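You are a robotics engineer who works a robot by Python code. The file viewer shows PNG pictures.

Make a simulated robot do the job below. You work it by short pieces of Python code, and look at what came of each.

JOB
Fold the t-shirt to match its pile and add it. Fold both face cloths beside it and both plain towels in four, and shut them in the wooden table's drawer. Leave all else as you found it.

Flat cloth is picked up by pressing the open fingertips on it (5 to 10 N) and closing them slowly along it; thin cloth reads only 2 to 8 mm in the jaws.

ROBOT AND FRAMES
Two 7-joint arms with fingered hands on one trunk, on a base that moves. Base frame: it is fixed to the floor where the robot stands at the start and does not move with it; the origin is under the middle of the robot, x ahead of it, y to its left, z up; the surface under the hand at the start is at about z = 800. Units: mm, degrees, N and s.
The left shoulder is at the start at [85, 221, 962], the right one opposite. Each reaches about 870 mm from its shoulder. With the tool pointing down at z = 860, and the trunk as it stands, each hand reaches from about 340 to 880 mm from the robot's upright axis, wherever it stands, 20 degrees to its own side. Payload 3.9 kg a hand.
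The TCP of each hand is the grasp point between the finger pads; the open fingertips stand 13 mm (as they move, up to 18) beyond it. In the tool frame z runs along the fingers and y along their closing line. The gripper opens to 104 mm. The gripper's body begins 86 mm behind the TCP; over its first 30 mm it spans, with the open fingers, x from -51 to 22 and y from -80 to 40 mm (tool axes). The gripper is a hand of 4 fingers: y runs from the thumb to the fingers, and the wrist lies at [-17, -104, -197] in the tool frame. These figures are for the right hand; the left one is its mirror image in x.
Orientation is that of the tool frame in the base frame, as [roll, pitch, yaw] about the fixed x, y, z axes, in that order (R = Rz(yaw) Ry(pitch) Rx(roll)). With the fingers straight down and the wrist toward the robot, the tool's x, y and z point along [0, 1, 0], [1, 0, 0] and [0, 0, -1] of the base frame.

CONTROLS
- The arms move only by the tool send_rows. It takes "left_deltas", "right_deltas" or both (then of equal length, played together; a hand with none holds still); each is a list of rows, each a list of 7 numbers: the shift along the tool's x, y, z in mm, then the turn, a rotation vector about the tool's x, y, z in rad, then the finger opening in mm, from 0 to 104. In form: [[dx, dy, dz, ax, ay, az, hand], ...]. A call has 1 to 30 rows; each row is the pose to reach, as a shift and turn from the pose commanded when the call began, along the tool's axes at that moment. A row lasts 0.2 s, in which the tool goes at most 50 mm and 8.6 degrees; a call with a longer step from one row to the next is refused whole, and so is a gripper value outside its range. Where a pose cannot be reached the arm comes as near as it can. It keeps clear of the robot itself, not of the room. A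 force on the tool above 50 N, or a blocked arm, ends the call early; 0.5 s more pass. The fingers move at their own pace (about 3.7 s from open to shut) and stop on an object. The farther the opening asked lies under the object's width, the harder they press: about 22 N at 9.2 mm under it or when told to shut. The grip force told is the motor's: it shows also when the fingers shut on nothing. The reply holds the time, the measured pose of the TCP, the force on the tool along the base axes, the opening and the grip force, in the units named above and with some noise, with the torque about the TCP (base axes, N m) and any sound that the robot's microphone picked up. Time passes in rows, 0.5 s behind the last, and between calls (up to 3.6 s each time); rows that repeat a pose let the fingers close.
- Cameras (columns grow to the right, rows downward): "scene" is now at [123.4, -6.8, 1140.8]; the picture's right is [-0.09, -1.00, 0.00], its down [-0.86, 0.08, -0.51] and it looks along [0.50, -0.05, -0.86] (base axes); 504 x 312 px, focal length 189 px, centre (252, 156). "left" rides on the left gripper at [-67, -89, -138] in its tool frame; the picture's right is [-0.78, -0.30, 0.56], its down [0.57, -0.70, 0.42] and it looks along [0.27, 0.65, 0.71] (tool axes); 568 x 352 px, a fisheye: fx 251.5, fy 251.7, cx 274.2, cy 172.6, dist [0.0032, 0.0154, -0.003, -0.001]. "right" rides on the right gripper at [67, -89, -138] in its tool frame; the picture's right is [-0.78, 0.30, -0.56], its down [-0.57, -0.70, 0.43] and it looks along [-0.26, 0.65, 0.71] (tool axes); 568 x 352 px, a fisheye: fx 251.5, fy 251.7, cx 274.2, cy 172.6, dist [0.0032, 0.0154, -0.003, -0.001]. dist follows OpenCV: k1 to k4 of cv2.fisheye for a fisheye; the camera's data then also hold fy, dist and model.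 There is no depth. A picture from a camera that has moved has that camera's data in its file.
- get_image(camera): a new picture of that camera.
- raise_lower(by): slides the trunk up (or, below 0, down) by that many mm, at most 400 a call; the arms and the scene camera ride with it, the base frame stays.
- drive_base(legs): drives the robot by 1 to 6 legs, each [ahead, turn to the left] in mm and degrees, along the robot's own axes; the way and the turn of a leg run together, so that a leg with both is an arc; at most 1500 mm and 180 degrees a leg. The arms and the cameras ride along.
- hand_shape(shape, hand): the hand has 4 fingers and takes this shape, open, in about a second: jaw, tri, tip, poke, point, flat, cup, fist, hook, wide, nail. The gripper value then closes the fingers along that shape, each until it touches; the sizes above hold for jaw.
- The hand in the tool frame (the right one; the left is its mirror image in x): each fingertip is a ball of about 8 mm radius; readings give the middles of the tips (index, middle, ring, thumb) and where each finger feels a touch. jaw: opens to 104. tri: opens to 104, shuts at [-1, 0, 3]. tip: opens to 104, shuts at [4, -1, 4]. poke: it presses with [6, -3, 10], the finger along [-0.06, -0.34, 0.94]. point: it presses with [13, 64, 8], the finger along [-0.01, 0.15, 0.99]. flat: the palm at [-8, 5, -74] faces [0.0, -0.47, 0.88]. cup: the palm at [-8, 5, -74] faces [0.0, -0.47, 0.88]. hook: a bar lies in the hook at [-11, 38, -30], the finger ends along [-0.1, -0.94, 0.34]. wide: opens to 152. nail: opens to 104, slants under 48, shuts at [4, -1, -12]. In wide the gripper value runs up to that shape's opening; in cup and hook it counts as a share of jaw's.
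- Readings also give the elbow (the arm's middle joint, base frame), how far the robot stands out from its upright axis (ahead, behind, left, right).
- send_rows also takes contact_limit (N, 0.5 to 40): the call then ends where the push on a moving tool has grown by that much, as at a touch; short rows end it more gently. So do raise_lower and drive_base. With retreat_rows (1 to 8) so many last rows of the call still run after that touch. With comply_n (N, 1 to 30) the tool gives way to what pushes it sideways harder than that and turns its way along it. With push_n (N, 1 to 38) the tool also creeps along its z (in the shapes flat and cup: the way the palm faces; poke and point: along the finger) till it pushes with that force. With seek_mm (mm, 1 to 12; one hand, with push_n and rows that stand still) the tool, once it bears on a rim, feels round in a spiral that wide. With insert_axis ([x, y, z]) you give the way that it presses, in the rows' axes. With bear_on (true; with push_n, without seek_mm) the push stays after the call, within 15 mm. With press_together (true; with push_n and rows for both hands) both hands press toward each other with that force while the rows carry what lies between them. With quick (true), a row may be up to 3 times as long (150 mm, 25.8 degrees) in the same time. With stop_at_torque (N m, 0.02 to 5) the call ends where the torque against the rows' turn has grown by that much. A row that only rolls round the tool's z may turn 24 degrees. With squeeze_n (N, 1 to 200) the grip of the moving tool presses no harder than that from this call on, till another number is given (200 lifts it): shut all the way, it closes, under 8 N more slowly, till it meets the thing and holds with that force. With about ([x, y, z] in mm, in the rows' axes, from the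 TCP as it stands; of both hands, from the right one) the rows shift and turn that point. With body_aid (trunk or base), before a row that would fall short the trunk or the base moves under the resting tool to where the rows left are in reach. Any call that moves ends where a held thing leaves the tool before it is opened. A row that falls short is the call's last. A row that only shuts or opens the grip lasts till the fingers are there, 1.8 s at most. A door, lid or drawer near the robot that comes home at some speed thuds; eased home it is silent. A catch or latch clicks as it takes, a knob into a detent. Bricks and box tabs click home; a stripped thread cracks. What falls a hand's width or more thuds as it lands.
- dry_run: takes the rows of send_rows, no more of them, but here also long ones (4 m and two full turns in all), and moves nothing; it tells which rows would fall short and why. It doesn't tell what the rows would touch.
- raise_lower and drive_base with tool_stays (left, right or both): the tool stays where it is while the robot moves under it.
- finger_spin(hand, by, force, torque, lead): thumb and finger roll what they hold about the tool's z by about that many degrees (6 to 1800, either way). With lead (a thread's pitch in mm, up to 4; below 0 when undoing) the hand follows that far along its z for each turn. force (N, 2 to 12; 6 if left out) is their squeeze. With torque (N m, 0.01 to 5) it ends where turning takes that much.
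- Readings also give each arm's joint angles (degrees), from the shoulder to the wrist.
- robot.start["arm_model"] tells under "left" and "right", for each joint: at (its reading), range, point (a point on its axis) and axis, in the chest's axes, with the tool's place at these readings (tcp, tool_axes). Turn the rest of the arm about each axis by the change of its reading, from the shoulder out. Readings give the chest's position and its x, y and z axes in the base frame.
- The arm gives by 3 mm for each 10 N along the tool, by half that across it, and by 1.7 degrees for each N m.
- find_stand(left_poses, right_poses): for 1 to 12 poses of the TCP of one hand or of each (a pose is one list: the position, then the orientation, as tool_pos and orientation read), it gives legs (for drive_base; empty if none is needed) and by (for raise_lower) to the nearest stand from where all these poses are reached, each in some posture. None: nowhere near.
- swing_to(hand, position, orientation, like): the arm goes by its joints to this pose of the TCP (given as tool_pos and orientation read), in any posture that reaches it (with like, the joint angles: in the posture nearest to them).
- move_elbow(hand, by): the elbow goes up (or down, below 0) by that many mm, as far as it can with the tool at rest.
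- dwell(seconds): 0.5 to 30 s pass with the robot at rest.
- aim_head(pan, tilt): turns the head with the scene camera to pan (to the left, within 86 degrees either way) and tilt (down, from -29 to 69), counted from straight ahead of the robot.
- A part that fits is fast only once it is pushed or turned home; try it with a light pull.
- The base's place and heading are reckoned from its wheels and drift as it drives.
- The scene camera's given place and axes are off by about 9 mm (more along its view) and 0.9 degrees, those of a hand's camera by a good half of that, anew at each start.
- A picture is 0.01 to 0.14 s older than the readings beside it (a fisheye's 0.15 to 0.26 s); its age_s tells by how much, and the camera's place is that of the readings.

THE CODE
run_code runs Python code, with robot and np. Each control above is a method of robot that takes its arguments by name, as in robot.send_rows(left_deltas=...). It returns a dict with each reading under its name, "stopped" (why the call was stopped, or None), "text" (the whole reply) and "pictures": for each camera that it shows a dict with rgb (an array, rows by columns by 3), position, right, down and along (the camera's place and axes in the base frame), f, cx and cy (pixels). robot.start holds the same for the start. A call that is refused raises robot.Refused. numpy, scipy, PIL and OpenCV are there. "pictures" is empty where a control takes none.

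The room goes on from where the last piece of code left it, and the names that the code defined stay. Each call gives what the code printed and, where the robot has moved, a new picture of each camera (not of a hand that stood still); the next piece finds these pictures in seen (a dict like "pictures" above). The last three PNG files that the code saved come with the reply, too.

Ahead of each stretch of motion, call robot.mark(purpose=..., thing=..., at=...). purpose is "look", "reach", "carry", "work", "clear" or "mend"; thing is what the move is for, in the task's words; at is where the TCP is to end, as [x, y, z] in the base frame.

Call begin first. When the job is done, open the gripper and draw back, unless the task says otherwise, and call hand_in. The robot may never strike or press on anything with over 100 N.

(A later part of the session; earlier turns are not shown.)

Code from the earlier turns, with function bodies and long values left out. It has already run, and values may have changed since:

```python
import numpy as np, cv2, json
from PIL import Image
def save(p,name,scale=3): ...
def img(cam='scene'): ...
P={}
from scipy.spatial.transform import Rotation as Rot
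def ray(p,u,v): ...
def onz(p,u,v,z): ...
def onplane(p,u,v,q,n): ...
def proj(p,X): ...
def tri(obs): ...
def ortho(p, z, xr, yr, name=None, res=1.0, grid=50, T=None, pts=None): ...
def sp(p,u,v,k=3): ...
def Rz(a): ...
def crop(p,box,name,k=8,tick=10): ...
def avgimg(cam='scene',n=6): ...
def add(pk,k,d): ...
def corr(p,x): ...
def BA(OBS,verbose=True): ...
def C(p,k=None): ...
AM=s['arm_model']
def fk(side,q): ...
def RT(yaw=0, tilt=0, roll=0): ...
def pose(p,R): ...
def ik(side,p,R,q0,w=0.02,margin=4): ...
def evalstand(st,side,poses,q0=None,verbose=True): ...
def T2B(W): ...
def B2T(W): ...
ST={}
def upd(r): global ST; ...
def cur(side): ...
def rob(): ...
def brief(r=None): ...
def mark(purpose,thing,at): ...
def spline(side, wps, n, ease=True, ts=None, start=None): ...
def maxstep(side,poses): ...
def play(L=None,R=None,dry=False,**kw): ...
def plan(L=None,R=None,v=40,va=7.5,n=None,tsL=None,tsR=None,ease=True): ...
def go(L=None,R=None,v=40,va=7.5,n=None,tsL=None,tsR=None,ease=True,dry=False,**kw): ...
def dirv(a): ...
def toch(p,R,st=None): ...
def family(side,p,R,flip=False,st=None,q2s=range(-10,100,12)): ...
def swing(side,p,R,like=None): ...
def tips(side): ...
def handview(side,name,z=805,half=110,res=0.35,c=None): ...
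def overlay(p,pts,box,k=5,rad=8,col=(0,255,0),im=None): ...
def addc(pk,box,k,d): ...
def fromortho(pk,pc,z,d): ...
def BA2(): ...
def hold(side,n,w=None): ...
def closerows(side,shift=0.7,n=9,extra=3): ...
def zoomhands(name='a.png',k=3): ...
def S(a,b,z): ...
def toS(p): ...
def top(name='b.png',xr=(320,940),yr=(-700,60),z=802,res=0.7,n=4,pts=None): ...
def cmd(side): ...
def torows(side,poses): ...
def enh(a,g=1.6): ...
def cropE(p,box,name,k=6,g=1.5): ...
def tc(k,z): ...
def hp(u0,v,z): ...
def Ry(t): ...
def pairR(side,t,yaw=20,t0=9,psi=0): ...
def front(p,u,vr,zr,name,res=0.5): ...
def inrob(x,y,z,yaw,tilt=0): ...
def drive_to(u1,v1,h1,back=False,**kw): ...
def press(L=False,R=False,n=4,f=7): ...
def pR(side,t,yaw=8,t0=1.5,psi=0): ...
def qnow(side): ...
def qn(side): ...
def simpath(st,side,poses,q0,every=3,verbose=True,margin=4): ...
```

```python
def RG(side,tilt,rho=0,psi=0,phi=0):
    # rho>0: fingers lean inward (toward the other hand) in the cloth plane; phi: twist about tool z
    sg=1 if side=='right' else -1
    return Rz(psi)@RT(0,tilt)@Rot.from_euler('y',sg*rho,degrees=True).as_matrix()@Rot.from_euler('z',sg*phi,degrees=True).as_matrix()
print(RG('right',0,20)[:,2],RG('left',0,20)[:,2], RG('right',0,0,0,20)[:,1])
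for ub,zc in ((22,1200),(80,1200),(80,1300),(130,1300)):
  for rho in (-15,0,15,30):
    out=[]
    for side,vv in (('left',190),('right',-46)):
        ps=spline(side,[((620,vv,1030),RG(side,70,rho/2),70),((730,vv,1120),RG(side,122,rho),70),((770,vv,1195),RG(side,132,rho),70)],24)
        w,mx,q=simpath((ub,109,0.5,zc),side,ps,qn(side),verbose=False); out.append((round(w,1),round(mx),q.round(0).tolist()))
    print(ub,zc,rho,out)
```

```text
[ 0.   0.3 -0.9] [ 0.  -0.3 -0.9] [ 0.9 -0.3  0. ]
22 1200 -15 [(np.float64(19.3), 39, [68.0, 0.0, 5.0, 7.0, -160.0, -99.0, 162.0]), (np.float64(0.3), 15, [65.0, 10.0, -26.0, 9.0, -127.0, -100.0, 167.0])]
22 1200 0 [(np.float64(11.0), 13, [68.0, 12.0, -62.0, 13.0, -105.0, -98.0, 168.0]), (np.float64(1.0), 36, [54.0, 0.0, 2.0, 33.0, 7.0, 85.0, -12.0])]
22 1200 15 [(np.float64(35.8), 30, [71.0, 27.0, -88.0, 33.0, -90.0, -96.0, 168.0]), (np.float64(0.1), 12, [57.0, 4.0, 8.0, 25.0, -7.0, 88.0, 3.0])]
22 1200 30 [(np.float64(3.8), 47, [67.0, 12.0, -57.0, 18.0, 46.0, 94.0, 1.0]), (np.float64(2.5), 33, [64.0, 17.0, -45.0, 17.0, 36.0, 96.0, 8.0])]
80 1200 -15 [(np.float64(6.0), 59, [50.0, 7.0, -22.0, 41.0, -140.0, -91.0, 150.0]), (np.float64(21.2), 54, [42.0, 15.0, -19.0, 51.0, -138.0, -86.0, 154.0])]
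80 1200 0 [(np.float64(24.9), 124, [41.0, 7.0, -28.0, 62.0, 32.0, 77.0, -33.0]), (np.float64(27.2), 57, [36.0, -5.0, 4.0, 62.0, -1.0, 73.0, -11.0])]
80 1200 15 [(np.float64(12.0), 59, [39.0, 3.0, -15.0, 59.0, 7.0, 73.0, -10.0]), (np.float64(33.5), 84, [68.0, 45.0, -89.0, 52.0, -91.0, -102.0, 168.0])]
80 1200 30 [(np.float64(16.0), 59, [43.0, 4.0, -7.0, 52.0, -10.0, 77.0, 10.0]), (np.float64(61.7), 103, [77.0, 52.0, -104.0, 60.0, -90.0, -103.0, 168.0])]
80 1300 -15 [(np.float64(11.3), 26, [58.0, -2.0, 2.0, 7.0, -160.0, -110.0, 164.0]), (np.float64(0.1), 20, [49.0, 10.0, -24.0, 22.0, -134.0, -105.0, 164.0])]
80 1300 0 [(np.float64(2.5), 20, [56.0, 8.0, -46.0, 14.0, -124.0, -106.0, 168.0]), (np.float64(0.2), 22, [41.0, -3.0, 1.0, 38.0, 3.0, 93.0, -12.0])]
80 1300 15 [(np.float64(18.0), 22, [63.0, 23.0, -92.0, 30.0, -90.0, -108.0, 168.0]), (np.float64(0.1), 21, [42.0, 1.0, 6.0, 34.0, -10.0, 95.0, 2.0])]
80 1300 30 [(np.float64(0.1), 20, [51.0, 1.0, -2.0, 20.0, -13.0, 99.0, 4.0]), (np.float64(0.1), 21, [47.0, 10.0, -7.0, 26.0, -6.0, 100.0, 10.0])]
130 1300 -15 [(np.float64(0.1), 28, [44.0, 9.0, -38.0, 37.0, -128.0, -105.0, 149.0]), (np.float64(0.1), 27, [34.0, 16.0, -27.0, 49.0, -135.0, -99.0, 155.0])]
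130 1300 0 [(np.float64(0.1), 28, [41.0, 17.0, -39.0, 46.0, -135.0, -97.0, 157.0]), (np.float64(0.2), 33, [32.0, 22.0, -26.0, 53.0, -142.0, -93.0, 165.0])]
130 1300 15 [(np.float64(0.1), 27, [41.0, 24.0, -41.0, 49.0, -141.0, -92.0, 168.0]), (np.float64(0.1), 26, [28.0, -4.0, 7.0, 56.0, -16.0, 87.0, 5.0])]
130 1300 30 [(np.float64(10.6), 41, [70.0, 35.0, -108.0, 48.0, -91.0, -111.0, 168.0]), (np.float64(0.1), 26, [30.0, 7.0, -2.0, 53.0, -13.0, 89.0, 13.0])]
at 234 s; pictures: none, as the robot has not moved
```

```python
def drytest(L=None,R=None):
    a={}
    if L: a['left_deltas']=torows('left',L)
    if R: a['right_deltas']=torows('right',R)
    try: return robot.dry_run(**a)['text']
    except robot.Refused as e: return 'REF '+str(e)
for du,dz,tl,rho in ((0,0,130,0),(80,0,130,0),(80,0,135,0),(80,60,130,0),(80,-60,135,0),(80,0,135,-10),(80,0,135,15)):
    ps={}
    for side,vv in (('left',215),('right',-21)):
        ps[side]=spline(side,[((620-du,vv,1030-dz),RG(side,70,rho/2),70),((730-du,vv,1120-dz),RG(side,tl-8,rho),70),((770-du,vv,1195-dz),RG(side,tl,rho),70),((600-du,vv,1200-dz),RG(side,90,rho),0),((520,vv,1300-dz),RG(side,60,rho),0)],30,ease=False,ts=[.25,.5,.6,.8,1])
    print(du,dz,tl,rho,drytest(ps['left'],ps['right'])[:900]); print()
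```

```text
0 0 130 0 right hand would fall short: row 29, 30 (row 29: the arm would meet the robot's body; short by 11.0 mm and 2.0 degrees; another posture of the arm reaches the last pose; with body_aid the robot looks for a place from which the rows are in reach)
left fingertips at the last pose, as now bent (base frame): [[428.0, 381.0, 1317.0], [421.0, 400.0, 1317.0], [410.0, 417.0, 1318.0], [402.0, 381.0, 1277.0]]
right fingertips at the last pose, as now bent (base frame): [[506.0, 178.0, 1317.0], [513.0, 159.0, 1317.0], [517.0, 139.0, 1320.0], [487.0, 161.0, 1278.0]]

80 0 130 0 right hand would fall short: row 28, 29, 30 (row 28: joint 4 at its end (1 is at the shoulder); short by 10.0 mm and 3.0 degrees; another posture of the arm reaches the last pose; with body_aid the robot looks for a place from which the rows are in reach)
left fingertips at the last pose, as now bent (base frame): [[428.0, 381.0, 1317.0], [421.0, 400.0, 1317.0], [410.0, 417.0, 1318.0], [402.0, 381.0, 1277.0]]
right fingertips at the last pose, as now bent (base frame): [[506.0, 178.0, 1317.0], [513.0, 159.0, 1317.0], [517.0, 139.0, 1320.0], [487.0, 161.0, 1278.0]]

80 0 135 0 right hand would fall short: row 28, 29, 30 (row 28: joint 4 at its end (1 is at the shoulder); short by 10.0 mm and 3.0 degrees; another posture of the arm reaches the last pose; with body_aid the robot looks for a place from which the rows are in reach)
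left fingertips at the last pose, as now bent (base frame): [[428.0, 381.0, 1317.0], [421.0, 400.0, 1317.0], [410.0, 417.0, 1318.0], [402.0, 381.0, 1277.0]]
right fingertips at the last pose, as now bent (base frame): [[506.0, 178.0, 1317.0], [513.0, 159.0, 1317.0], [517.0, 139.0, 1320.0], [487.0, 161.0, 1278.0]]

80 60 130 0 right hand would fall short: row 29, 30 (row 29: joint 4 at its end (1 is at the shoulder); short by 12.0 mm and 3.0 degrees; the last pose is in reach with the trunk moved by -100.0 mm; with body_aid the robot looks for a place from which the rows are in reach)
left fingertips at the last pose, as now bent (base frame): [[428.0, 381.0, 1257.0], [421.0, 399.0, 1257.0], [410.0, 417.0, 1258.0], [402.0, 381.0, 1217.0]]
right fingertips at the last pose, as now bent (base frame): [[506.0, 178.0, 1257.0], [513.0, 159.0, 1257.0], [517.0, 139.0, 1260.0], [487.0, 161.0, 1218.0]]

80 -60 135 0 right hand would fall short: row 27, 28, 29, 30 (row 27: joint 4 at its end (1 is at the shoulder); short by 5.0 mm and 2.0 degrees; another posture of the arm reaches the last pose; with body_aid the robot looks for a place from which the rows are in reach)
left fingertips at the last pose, as now bent (base frame): [[428.0, 381.0, 1377.0], [421.0, 400.0, 1377.0], [410.0, 417.0, 1378.0], [402.0, 381.0, 1337.0]]
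right fingertips at the last pose, as now bent (base frame): [[506.0, 178.0, 1377.0], [513.0, 159.0, 1377.0], [517.0, 139.0, 1380.0], [487.0, 161.0, 1338.0]]

80 0 135 -10 every row is in reach
left fingertips at the last pose, as now bent (base frame): [[429.0, 382.0, 1316.0], [419.0, 399.0, 1318.0], [406.0, 415.0, 1321.0], [402.0, 381.0, 1277.0]]
right fingertips at the last pose, as now bent (base frame): [[508.0, 178.0, 1317.0], [512.0, 158.0, 1318.0], [512.0, 138.0, 1322.0], [487.0, 160.0, 1278.0]]

80 0 135 15 left hand would fall short: row 28, 29, 30 (row 28: joint 4 at its end (1 is at the shoulder); short by 17.0 mm and 4.0 degrees; the last pose is in reach with the trunk moved by -50.0 mm; with body_aid the robot looks for a place from which the rows are in reach)
right hand would fall short: row 28, 29, 30 (row 28: joint 4 at its end (1 is at the shoulder); short by 20.0 mm and 5.0 degrees; the last pose is in reach with the trunk moved by -50.0 mm; with body_aid the robot looks for a place from which the rows are in reach)
left fingertips at the last pose, as now bent (base frame): [[426.0, 379.0, 1318.0], [424.0, 399.0, 1316.0], [417.0, 418.0, 1314.0], [402.0, 380.0, 1277.0]]
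right fingertips at the last pose, as now bent (base frame): [[504.0, 178.0, 1319.0], [515.0, 161.0, 1316.0], [523.0, 143.0, 1316.0], [487.0, 162.0, 1278.0]]
at 234 s; pictures: scene
```

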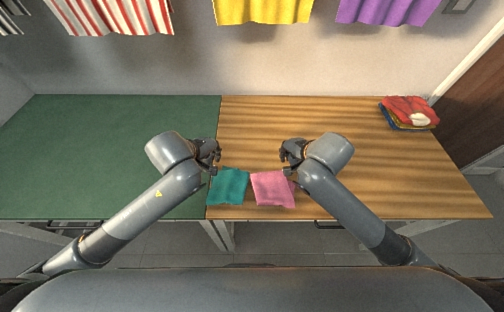

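```python
def emu(p,R,st):
    # pose given for stand st -> the same pose relative to the present stand
    u,v,h,zc=rob(); Rr=Rz(h-st[2])
    q=Rr@(np.array(p,float)-[st[0],st[1],0])+[u,v,0]; q[2]+=zc-st[3]
    return q,Rr@R
def pairw(c,tilt,psi,half=118,rho=0,w=0):
    lat=dirv(psi+90)
    return {sd:(np.array(c,float)+sg*half*lat,RG(sd,tilt,rho,psi),w) for sd,sg in(('left',1),('right',-1))}
def short(t):
    return ' | '.join(l[:150] for l in t.split('\n') if 'fingertips' not in l)
def slaytest(st,uc=475,v0=-305,psi=-90,t0=65):
    d=dirv(psi); c0=np.array([uc,v0,0.])
    W=[pairw(c0+[0,0,1290],t0,psi),pairw(c0+265*d+[0,0,1025],48,psi),pairw(c0+127*d+[0,0,985],40,psi),pairw(c0+20*d+[0,0,822],33,psi)]
    ps={sd:spline(sd,[(*emu(w[sd][0],w[sd][1],st),0) for w in W],24,ease=False,ts=[.25,.5,.75,1]) for sd in('left','right')}
    return short(drytest(ps['left'],ps['right']))
for st in [(22,109,-50,1200),(22,109,-60,1200),(60,109,-55,1200),(100,30,-55,1200),(100,60,-60,1200),(100,109,-60,1200),(22,30,-50,1200),(22,-30,-45,1200)]:
    print(st,slaytest(st))
```

```text
(22, 109, -50, 1200) left hand would fall short: row 12, 13 (row 12: the arm is stretched; short by 28.0 mm and 2.0 degrees; another posture of the arm reaches the last po
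(22, 109, -60, 1200) every row is in reach
(60, 109, -55, 1200) every row is in reach
(100, 30, -55, 1200) left hand would fall short: row 1, 2, 3, 4, 5, 6, 7, 8 (row 1: the arm would meet the robot's body; short by 12.0 mm and 1.0 degrees; another posture  | right hand would fall short: row 3, 4, 5, 6, 7 (row 3: the arm would meet the robot's body; short by 61.0 mm and 10.0 degrees; another posture of the 
(100, 60, -60, 1200) left hand would fall short: row 1, 2, 3, 4, 5, 6 (row 1: the arm would meet the robot's body; short by 15.0 mm and 1.0 degrees; another posture of the | right hand would fall short: row 3, 4, 5, 6 (row 3: the arm would meet the robot's body; short by 13.0 mm and 2.0 degrees; another posture of the arm 
(100, 109, -60, 1200) left hand would fall short: row 2, 3, 4, 5, 6 (row 2: the arm would meet the robot's body; short by 82.0 mm and 8.0 degrees; another posture of the ar | right hand would fall short: row 6 (row 6: the arm would meet the other arm; short by 15.0 mm and 11.0 degrees; another posture of the arm reaches the
(22, 30, -50, 1200) right hand would fall short: row 3, 4, 5 (row 3: the arm would meet the robot's body; short by 48.0 mm and 8.0 degrees; another posture of the arm rea
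(22, -30, -45, 1200) left hand would fall short: row 2, 3, 4, 5, 6 (row 2: the arm would meet the robot's body; short by 67.0 mm and 8.0 degrees; another posture of the ar | right hand would fall short: row 3, 4, 5, 6, 7, 8, 23, 24 (row 3: the arm would meet the robot's body; short by 88.0 mm and 15.0 degrees; the last pos
at 234 s; pictures: scene
```

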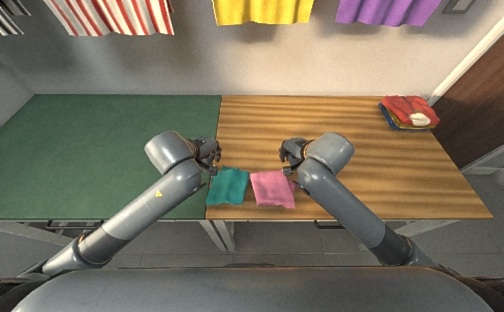

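```python
mark('look','plain towels',cur('left')[0])
upd(robot.aim_head(pan=0,tilt=28))
P['y0']=avgimg('scene',6); p=C(P['y0'])
front(p,775,(-450,280),(1120,1480),'a.png',res=0.7)
im=Image.fromarray(np.clip(p['rgb'],0,255).astype(np.uint8)); im.resize((im.width*2,im.height*2),Image.LANCZOS).save('b.png')
print(B2T(p['position']))
```

```text
[ 160.1  111.1 1444.1]
at 235 s; pictures: scene, a.png, b.png
```

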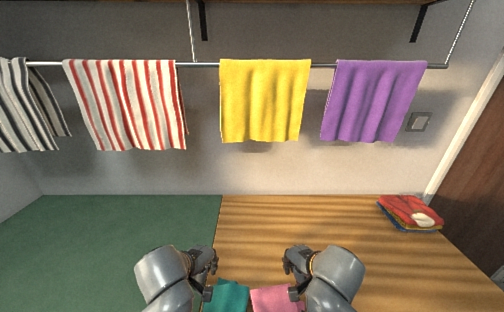

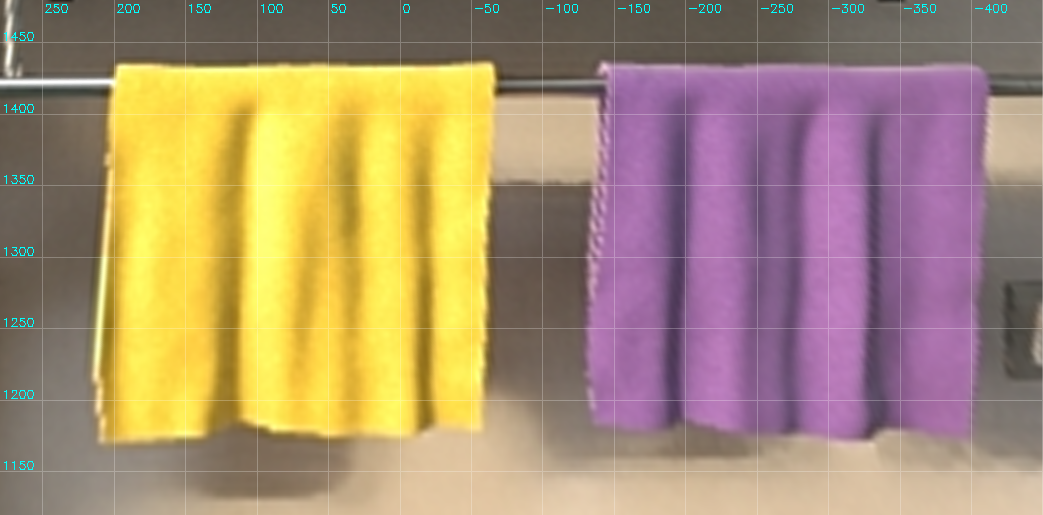

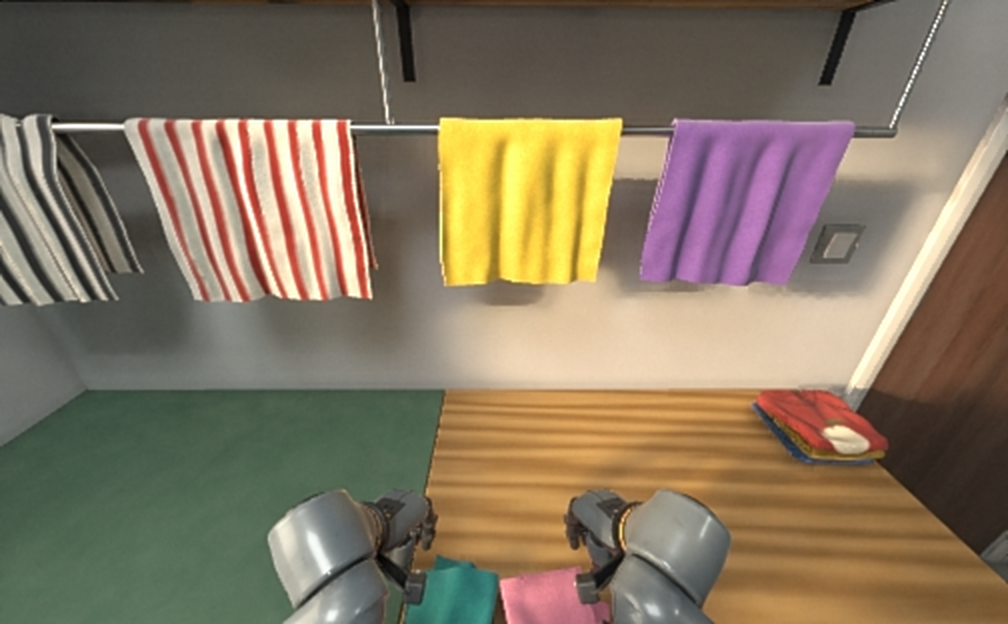

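```python
for ug,tl in ((760,132),(785,132),(785,138),(800,132)):
    ps={}
    for side,vv in (('left',189),('right',-39)):
        ps[side]=spline(side,[((600,vv,1040),RG(side,65),70),((715,vv,1120),RG(side,128),70),((ug,vv,1195),RG(side,tl),70),((640,vv,1100),RG(side,105),0),((520,vv,1010),RG(side,72),0),((560,vv,1300),RG(side,70),0)],30,ease=False,ts=[.2,.4,.5,.65,.8,1])
    print(ug,tl,short(drytest(ps['left'],ps['right'])))
```

```text
760 132 every row is in reach
785 132 left hand would fall short: row 14, 15 (row 14: joint 7 at its end (1 is at the shoulder); short by 14.0 mm and 0.0 degrees; another posture of the ar | right hand would fall short: row 14, 15 (row 14: joint 7 at its end (1 is at the shoulder); short by 7.0 mm and 0.0 degrees; another posture of the ar
785 138 left hand would fall short: row 14, 15 (row 14: joint 7 at its end (1 is at the shoulder); short by 37.0 mm and 3.0 degrees; another posture of the ar | right hand would fall short: row 14, 15 (row 14: joint 7 at its end (1 is at the shoulder); short by 30.0 mm and 2.0 degrees; another posture of the a
800 132 left hand would fall short: row 14, 15 (row 14: joint 7 at its end (1 is at the shoulder); short by 33.0 mm and 1.0 degrees; another posture of the ar | right hand would fall short: row 14, 15 (row 14: joint 7 at its end (1 is at the shoulder); short by 27.0 mm and 1.0 degrees; another posture of the a
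at 235 s; pictures: scene
```

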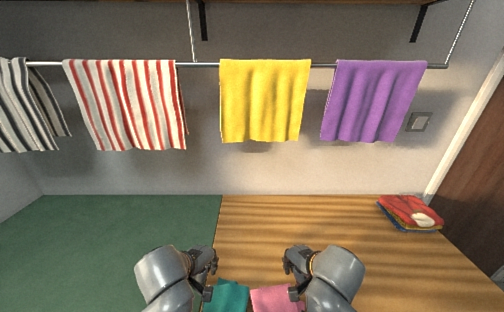

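```python
for ug,tl,rho,phi in ((790,132,-10,0),(790,132,0,-12),(790,132,0,12),(790,132,-10,12),(790,132,-10,-12),(790,126,0,0),(790,126,-10,0)):
    ps={}
    for side,vv in (('left',189),('right',-39)):
        ps[side]=spline(side,[((600,vv,1040),RG(side,65,rho/2,0,phi/2),70),((715,vv,1120),RG(side,tl-4,rho,0,phi),70),((ug,vv,1195),RG(side,tl,rho,0,phi),70),((640,vv,1100),RG(side,105),0),((520,vv,1010),RG(side,72),0),((560,vv,1300),RG(side,70),0)],30,ease=False,ts=[.2,.4,.5,.65,.8,1])
    print(ug,tl,rho,phi,short(drytest(ps['left'],ps['right'])))
print([k for k in P])
```

```text
790 132 -10 0 left hand would fall short: row 14, 15 (row 14: joint 4 at its end (1 is at the shoulder); short by 38.0 mm and 1.0 degrees; another posture of the ar | right hand would fall short: row 15 (row 15: joint 5, 7 at its end (1 is at the shoulder); short by 22.0 mm and 1.0 degrees; another posture of the ar
790 132 0 -12 left hand would fall short: row 15 (row 15: the arm is stretched; short by 21.0 mm and 1.0 degrees; another posture of the arm reaches the last pose;  | right hand would fall short: row 15 (row 15: joint 7 at its end (1 is at the shoulder); short by 8.0 mm and 1.0 degrees; another posture of the arm re
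790 132 0 12 left hand would fall short: row 13, 14, 15 (row 13: joint 7 at its end (1 is at the shoulder); short by 11.0 mm and 1.0 degrees; another posture of th | right hand would fall short: row 13, 14, 15, 16 (row 13: joint 7 at its end (1 is at the shoulder); short by 24.0 mm and 1.0 degrees; another posture 
790 132 -10 12 left hand would fall short: row 13, 14, 15, 16 (row 13: joint 7 at its end (1 is at the shoulder); short by 13.0 mm and 1.0 degrees; another posture o | right hand would fall short: row 14, 15 (row 14: joint 7 at its end (1 is at the shoulder); short by 43.0 mm and 1.0 degrees; another posture of the a
790 132 -10 -12 left hand would fall short: row 14, 15 (row 14: joint 4 at its end (1 is at the shoulder); short by 11.0 mm and 0.0 degrees; another posture of the ar | right hand would fall short: row 15 (row 15: the arm is stretched; short by 10.0 mm and 1.0 degrees; another posture of the arm reaches the last pose;
790 126 0 0 every row is in reach
790 126 -10 0 left hand would fall short: row 15 (row 15: joint 4 at its end (1 is at the shoulder); short by 11.0 mm and 1.0 degrees; another posture of the arm re
['s0', 'r0', 'l0', 's1', 's2', 's3', 's4', 's5', 'r5', 'l5', 'r6', 'l7', 'r7', 's7', 's8', 's9', 'r10', 'y0']
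at 235 s; pictures: scene
```

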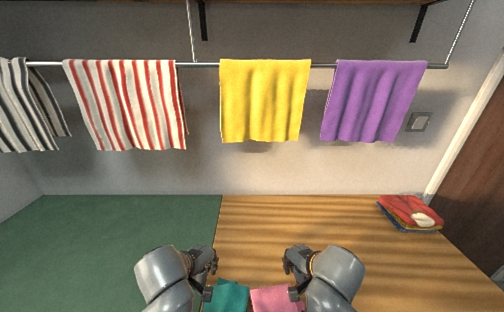

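```python
mark('reach','plain towels',(770,189,1195))
W={sd:[((600,vv,1040),RG(sd,65),66),((722,vv,1122),RG(sd,124),66)] for sd,vv in (('left',189),('right',-39))}
go(W['left'],W['right'],v=40,va=8)
brief()
P['y1']=avgimg('scene',4); P['yl1']=avgimg('left',4); P['yr1']=avgimg('right',4)
for k,nm in (('y1','a.png'),('yl1','b.png'),('yr1','c.png')):
    im=Image.fromarray(np.clip(P[k]['rgb'],0,255).astype(np.uint8)); im.resize((im.width*2,im.height*2),Image.LANCZOS).save(nm)
```

```text
t 240.6 stopped None rob [  22.5  109.2    0.5 1201.9]
  l [ 721.7  189.8 1121.7] z [0.83, -0.0, 0.56] yaw 179.6 F [0.4, 0.4, -0.1] w 65.5 g 0.0 q [46, 18, -41, 42, -128, -88, 158] elb [ 332.  369. 1028.]
  r [ 722.8  -38.9 1121.2] z [0.83, -0.0, 0.55] yaw 179.5 F [1.6, 0.0, -1.1] w 65.5 g 0.0 q [40, 23, -30, 49, -135, -83, 164] elb [ 311. -185. 1013.]
   | left joints allow a turn about the tool's z of: [150.0, -20.0]
   | right joints allow a turn about the tool's z of: [10.0, -150.0]
at 241 s; pictures: scene, right, left, a.png, b.png, c.png
```

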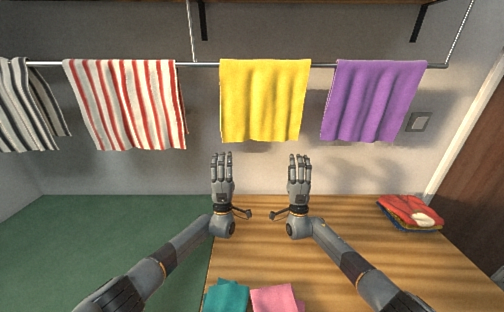

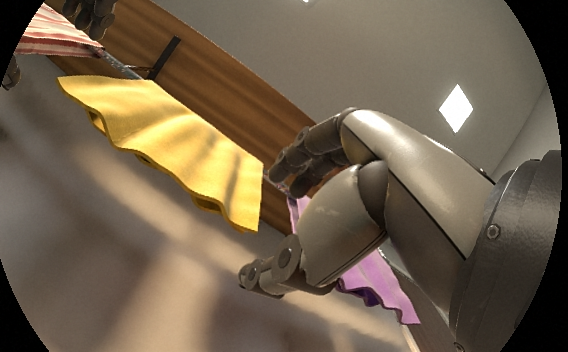

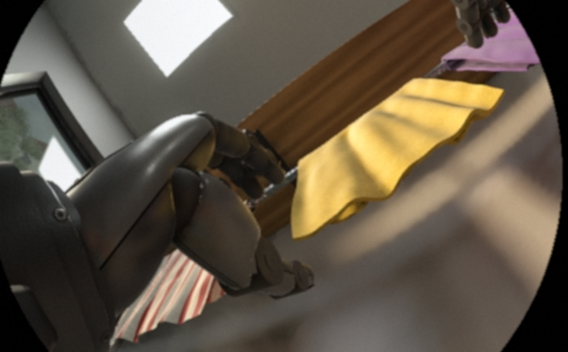

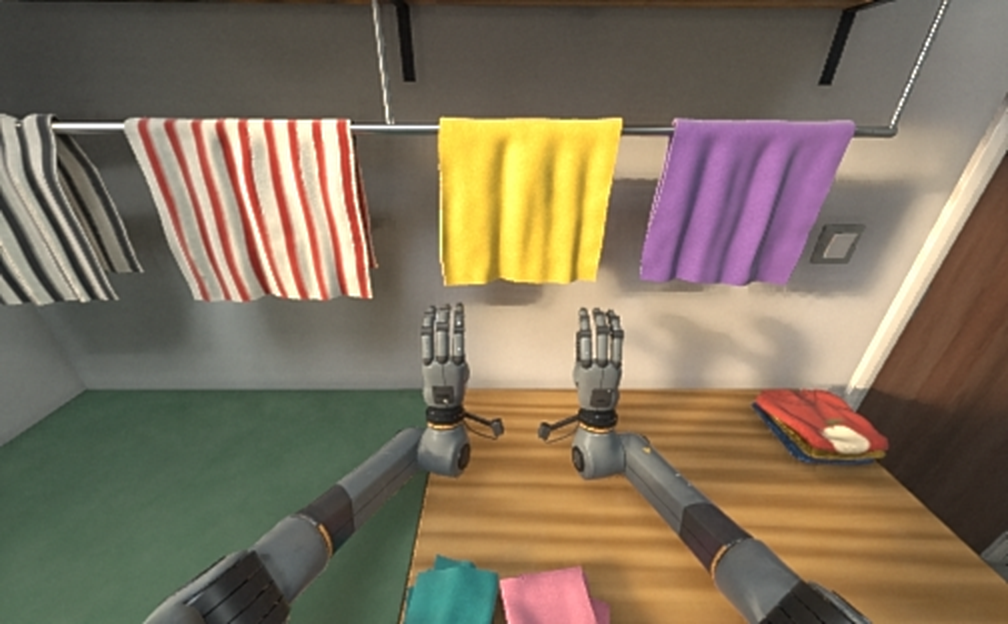

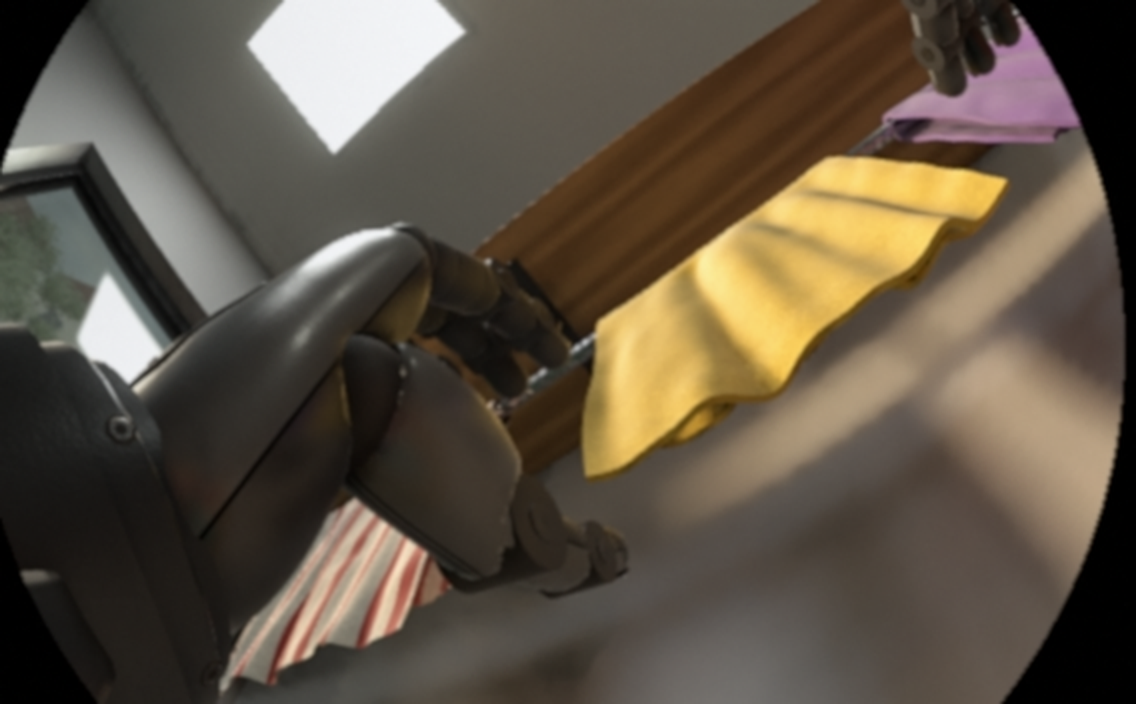

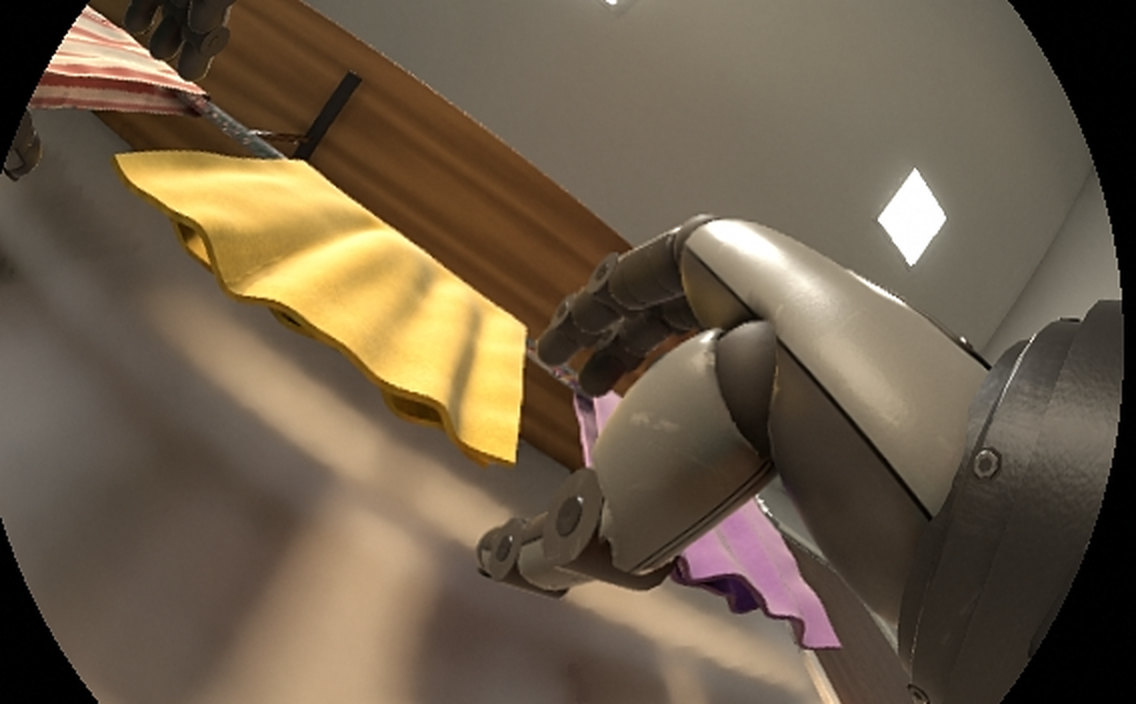

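```python
S,Lc,Rc=C(P['y1']),C(P['yl1'],'l'),C(P['yr1'],'r')
h=lambda a:a/2-0.25
for nm,o in (('L',[(S,444,286),(Lc,587,477),(Rc,116,155)]),('R',[(S,597,283),(Lc,1008,179),(Rc,516,462)]),('topL',[(S,440,120),(Lc,598,322),(Rc,303,160)]),('topR',[(S,622,120),(Lc,827,156),(Rc,527,328)])):
    for sel in ((0,1,2),(1,2)):
        X,e=tri([(o[i][0],h(o[i][1]),h(o[i][2])) for i in sel]); print(nm,sel,B2T(X).round(1),e)
a=ortho(Lc,1178,(700,860),(-100,250),None,res=0.4,T=T2B,grid=20); b=ortho(Rc,1178,(700,860),(-100,250),None,res=0.4,T=T2B,grid=20)
Image.fromarray(np.vstack([a,b])).save('a.png')
cropE(Rc,(170,170,290,250),'b.png',8,1.2)
print(tips('left'),tips('right'))
```

```text
L (0, 1, 2) [ 765.8  205.7 1177.3] [4.9, 7.1, 10.8]
L (1, 2) [ 785.9  225.9 1214.3] [5.6, 5.6]
R (0, 1, 2) [ 771.3  -57.7 1178.2] [2.1, 6.5, 5.8]
R (1, 2) [ 772.8  -58.  1180.5] [6.1, 6.1]
topL (0, 1, 2) [ 775.2  198.5 1432. ] [0.7, 5.8, 5.9]
topL (1, 2) [ 784.3  208.  1467.6] [4.6, 4.6]
topR (0, 1, 2) [ 777.2  -72.  1431.5] [5.6, 4.9, 5.8]
topR (1, 2) [ 775.   -72.7 1425. ] [4.5, 4.5]
[[ 702.4  179.8 1158. ]
 [ 702.1  200.8 1157.8]
 [ 698.6  223.  1156.3]
 [ 747.2  189.4 1089. ]] [[ 703.6  -27.  1157.7]
 [ 703.6  -49.2 1158.1]
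 [ 700.2  -71.8 1155.4]
 [ 746.5  -38.3 1088.3]]
at 241 s; pictures: a.png, b.png
```

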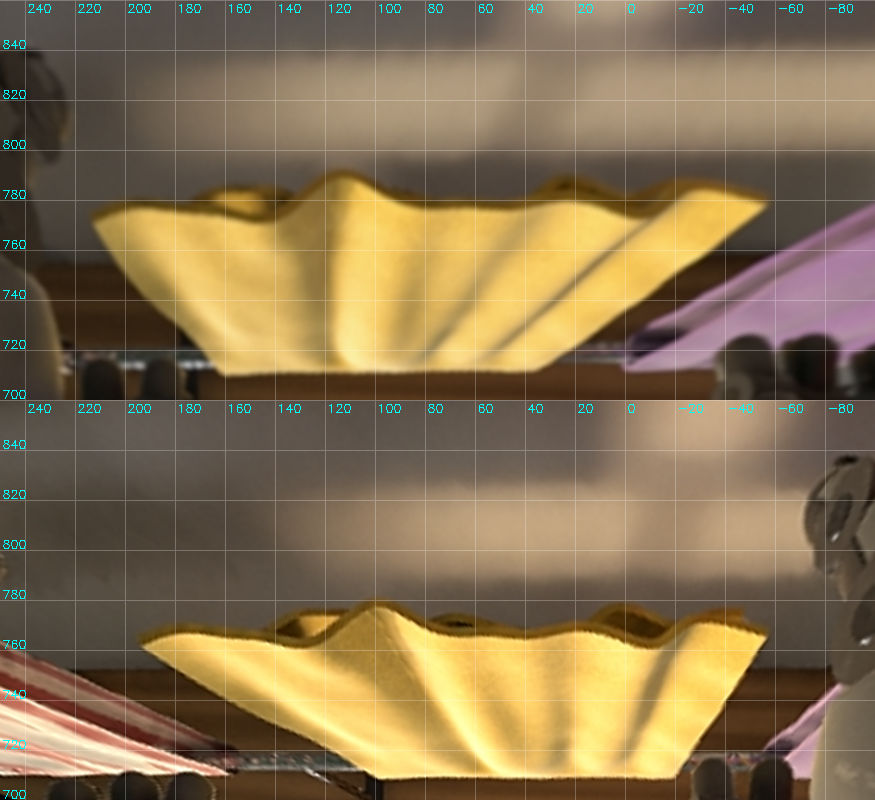

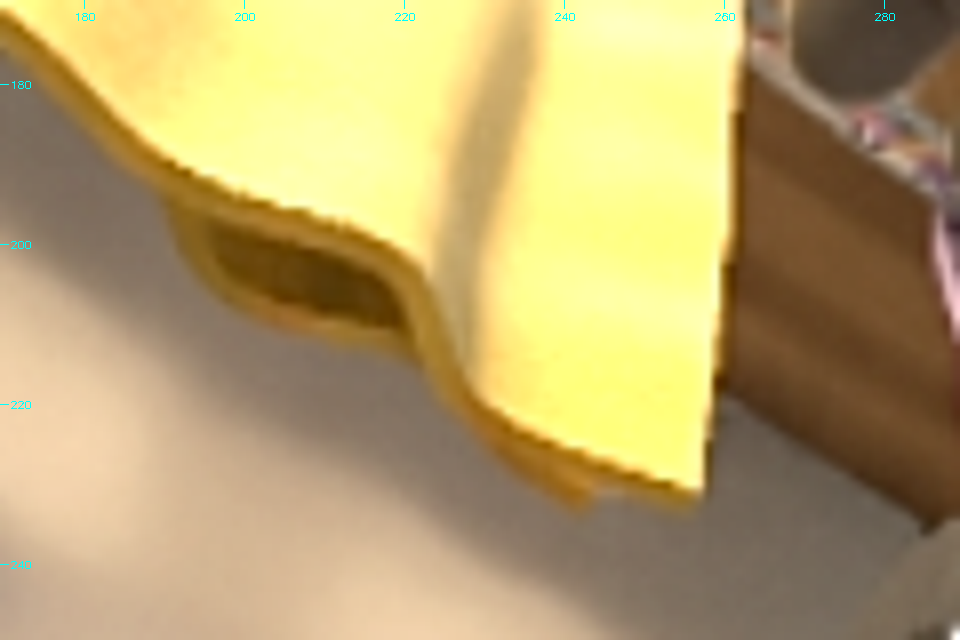

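```python
mark('reach','plain towels',(776,193,1197))
GL=np.array([776,193,1197.]); GR=np.array([770,-38,1197.])
l,r=plan([(GL+[-12,0,-28],RG('left',126),62),(GL,RG('left',126),52)],[(GR+[-12,0,-28],RG('right',126),62),(GR,RG('right',126),52)],v=22)
print(len(l),short(drytest(l,r)))
play(l,r)
brief()
P['yl2']=avgimg('left',3); P['yr2']=avgimg('right',3)
cropE(C(P['yl2'],'l'),(200,110,400,310),'a.png',4,1.3); cropE(C(P['yr2'],'r'),(160,110,360,310),'b.png',4,1.3)
```

```text
6 every row is in reach
t 242.7 stopped None rob [  22.5  109.2    0.5 1201.9]
  l [ 776.1  193.  1197.1] z [0.81, 0.0, 0.59] yaw 180.0 F [0.5, 0.3, -0.3] w 51.8 g 0.1 q [60, 14, -38, 27, -127, -86, 165] elb [ 372.  336. 1086.]
  r [ 769.8  -38.4 1196.4] z [0.81, 0.0, 0.59] yaw 179.9 F [1.4, 0.2, -1.2] w 51.4 g 0.1 q [52, 22, -29, 39, -134, -81, 168] elb [ 353. -167. 1060.]
   | left joints allow a turn about the tool's z of: [150.0, -10.0]
   | right joints allow a turn about the tool's z of: [10.0, -150.0]
at 243 s; pictures: scene, right, left, a.png, b.png
```

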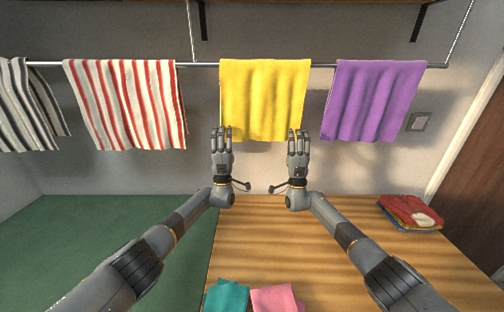

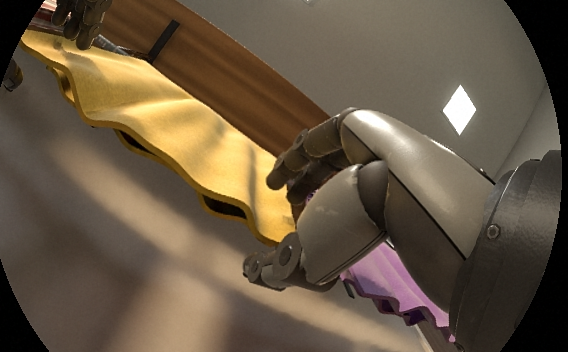

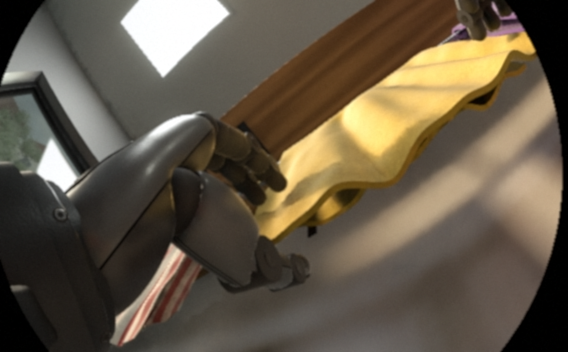

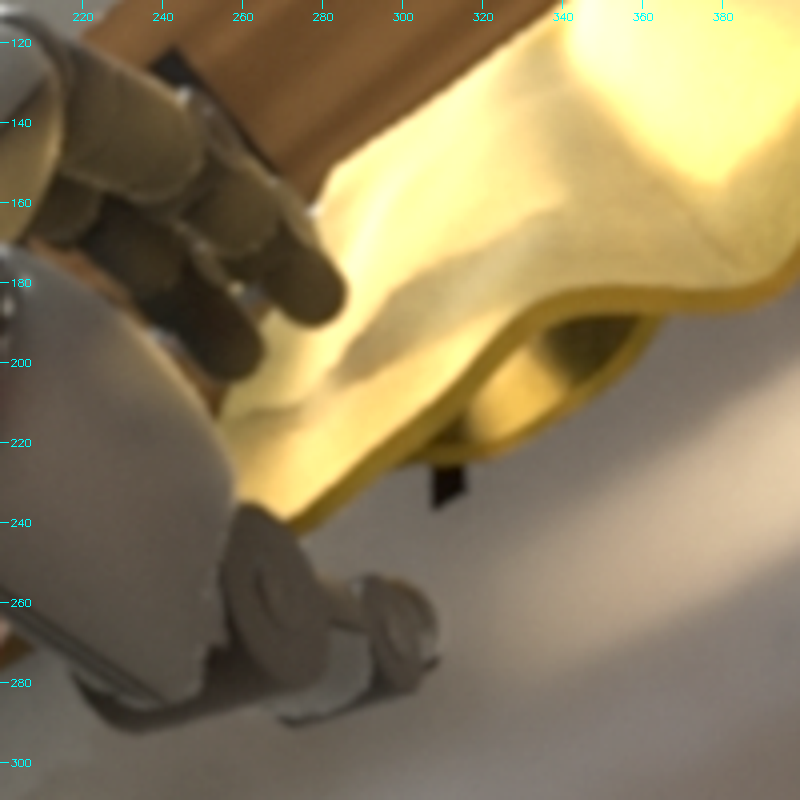

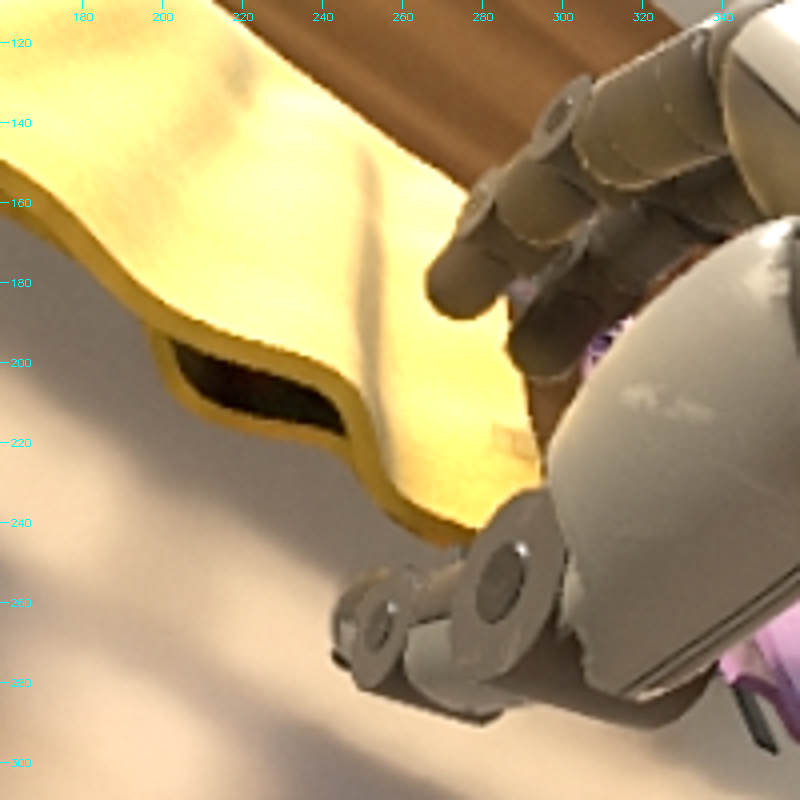

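```python
rows=[]
for k1,k2,c,vr in (('yl1','yl2','l',(90,230)),('yr1','yr2','r',(-80,60))):
    row=[]
    for z in (1170,1178,1186):
        a=ortho(C(P[k1],c),z,(745,805),vr,None,res=0.4,T=T2B,grid=20); b=ortho(C(P[k2],c),z,(745,805),vr,None,res=0.4,T=T2B,grid=20)
        row.append(np.vstack([a,b]))
    rows.append(np.hstack(row))
Image.fromarray(np.vstack(rows)).save('a.png')
print(tips('left'),tips('right'))
```

```text
[[ 760.3  182.7 1226.4]
 [ 759.   204.  1226.6]
 [ 755.4  225.2 1224.3]
 [ 799.   193.6 1171. ]] [[ 753.5  -28.7 1225.6]
 [ 753.5  -49.4 1226.2]
 [ 749.8  -71.  1224.4]
 [ 792.9  -39.  1171.5]]
at 243 s; pictures: a.png
```

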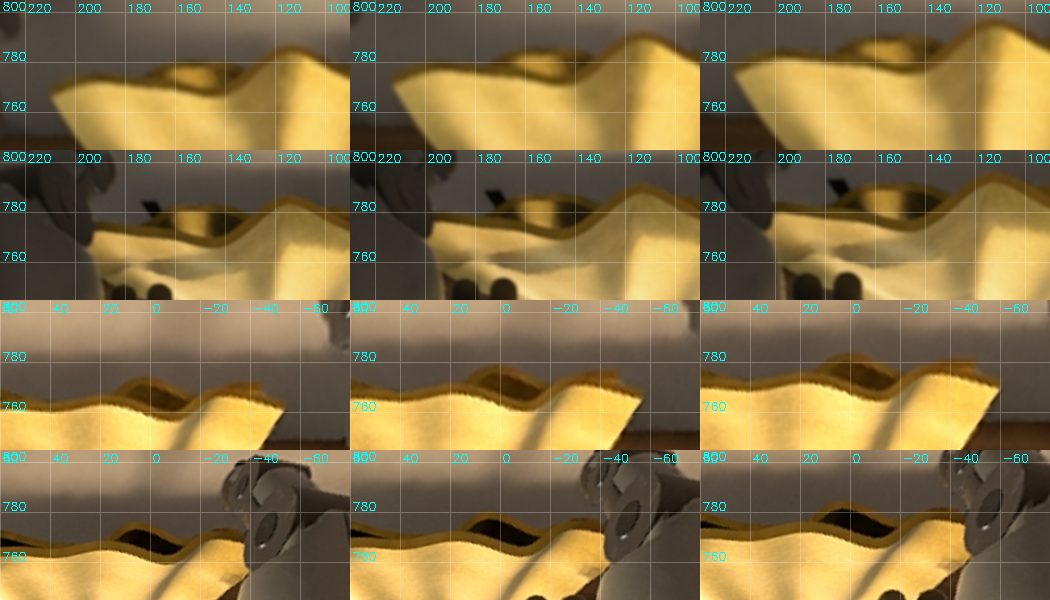

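```python
mark('work','plain towels',GL)
play(hold('left',2,0),hold('right',2,0))
brief()
P['yl3']=avgimg('left',3); P['yr3']=avgimg('right',3)
cropE(C(P['yl3'],'l'),(200,110,400,310),'a.png',4,1.1); cropE(C(P['yr3'],'r'),(160,110,360,310),'b.png',4,1.1)
cropE(C(avgimg('scene',4)),(200,100,330,180),'c.png',8,1.0)
```

```text
t 245.6 stopped None rob [  22.5  109.2    0.5 1201.9]
  l [ 776.   193.  1197.1] z [0.81, 0.0, 0.59] yaw 180.0 F [0.4, 0.3, -0.2] w 0.0 g 21.6 q [60, 14, -38, 27, -127, -86, 165] elb [ 372.  336. 1086.]
  r [ 769.7  -38.3 1196.4] z [0.81, 0.0, 0.59] yaw 179.9 F [1.4, 0.0, -0.9] w 0.0 g 22.3 q [52, 22, -29, 39, -134, -81, 168] elb [ 353. -167. 1060.]
   | left_mean force: [0.45, 0.38, -0.25]
   | right_mean force: [1.54, 0.09, -1.16]
   | left joints allow a turn about the tool's z of: [150.0, -10.0]
   | right joints allow a turn about the tool's z of: [10.0, -150.0]
at 246 s; pictures: scene, right, left, a.png, b.png, c.png
```

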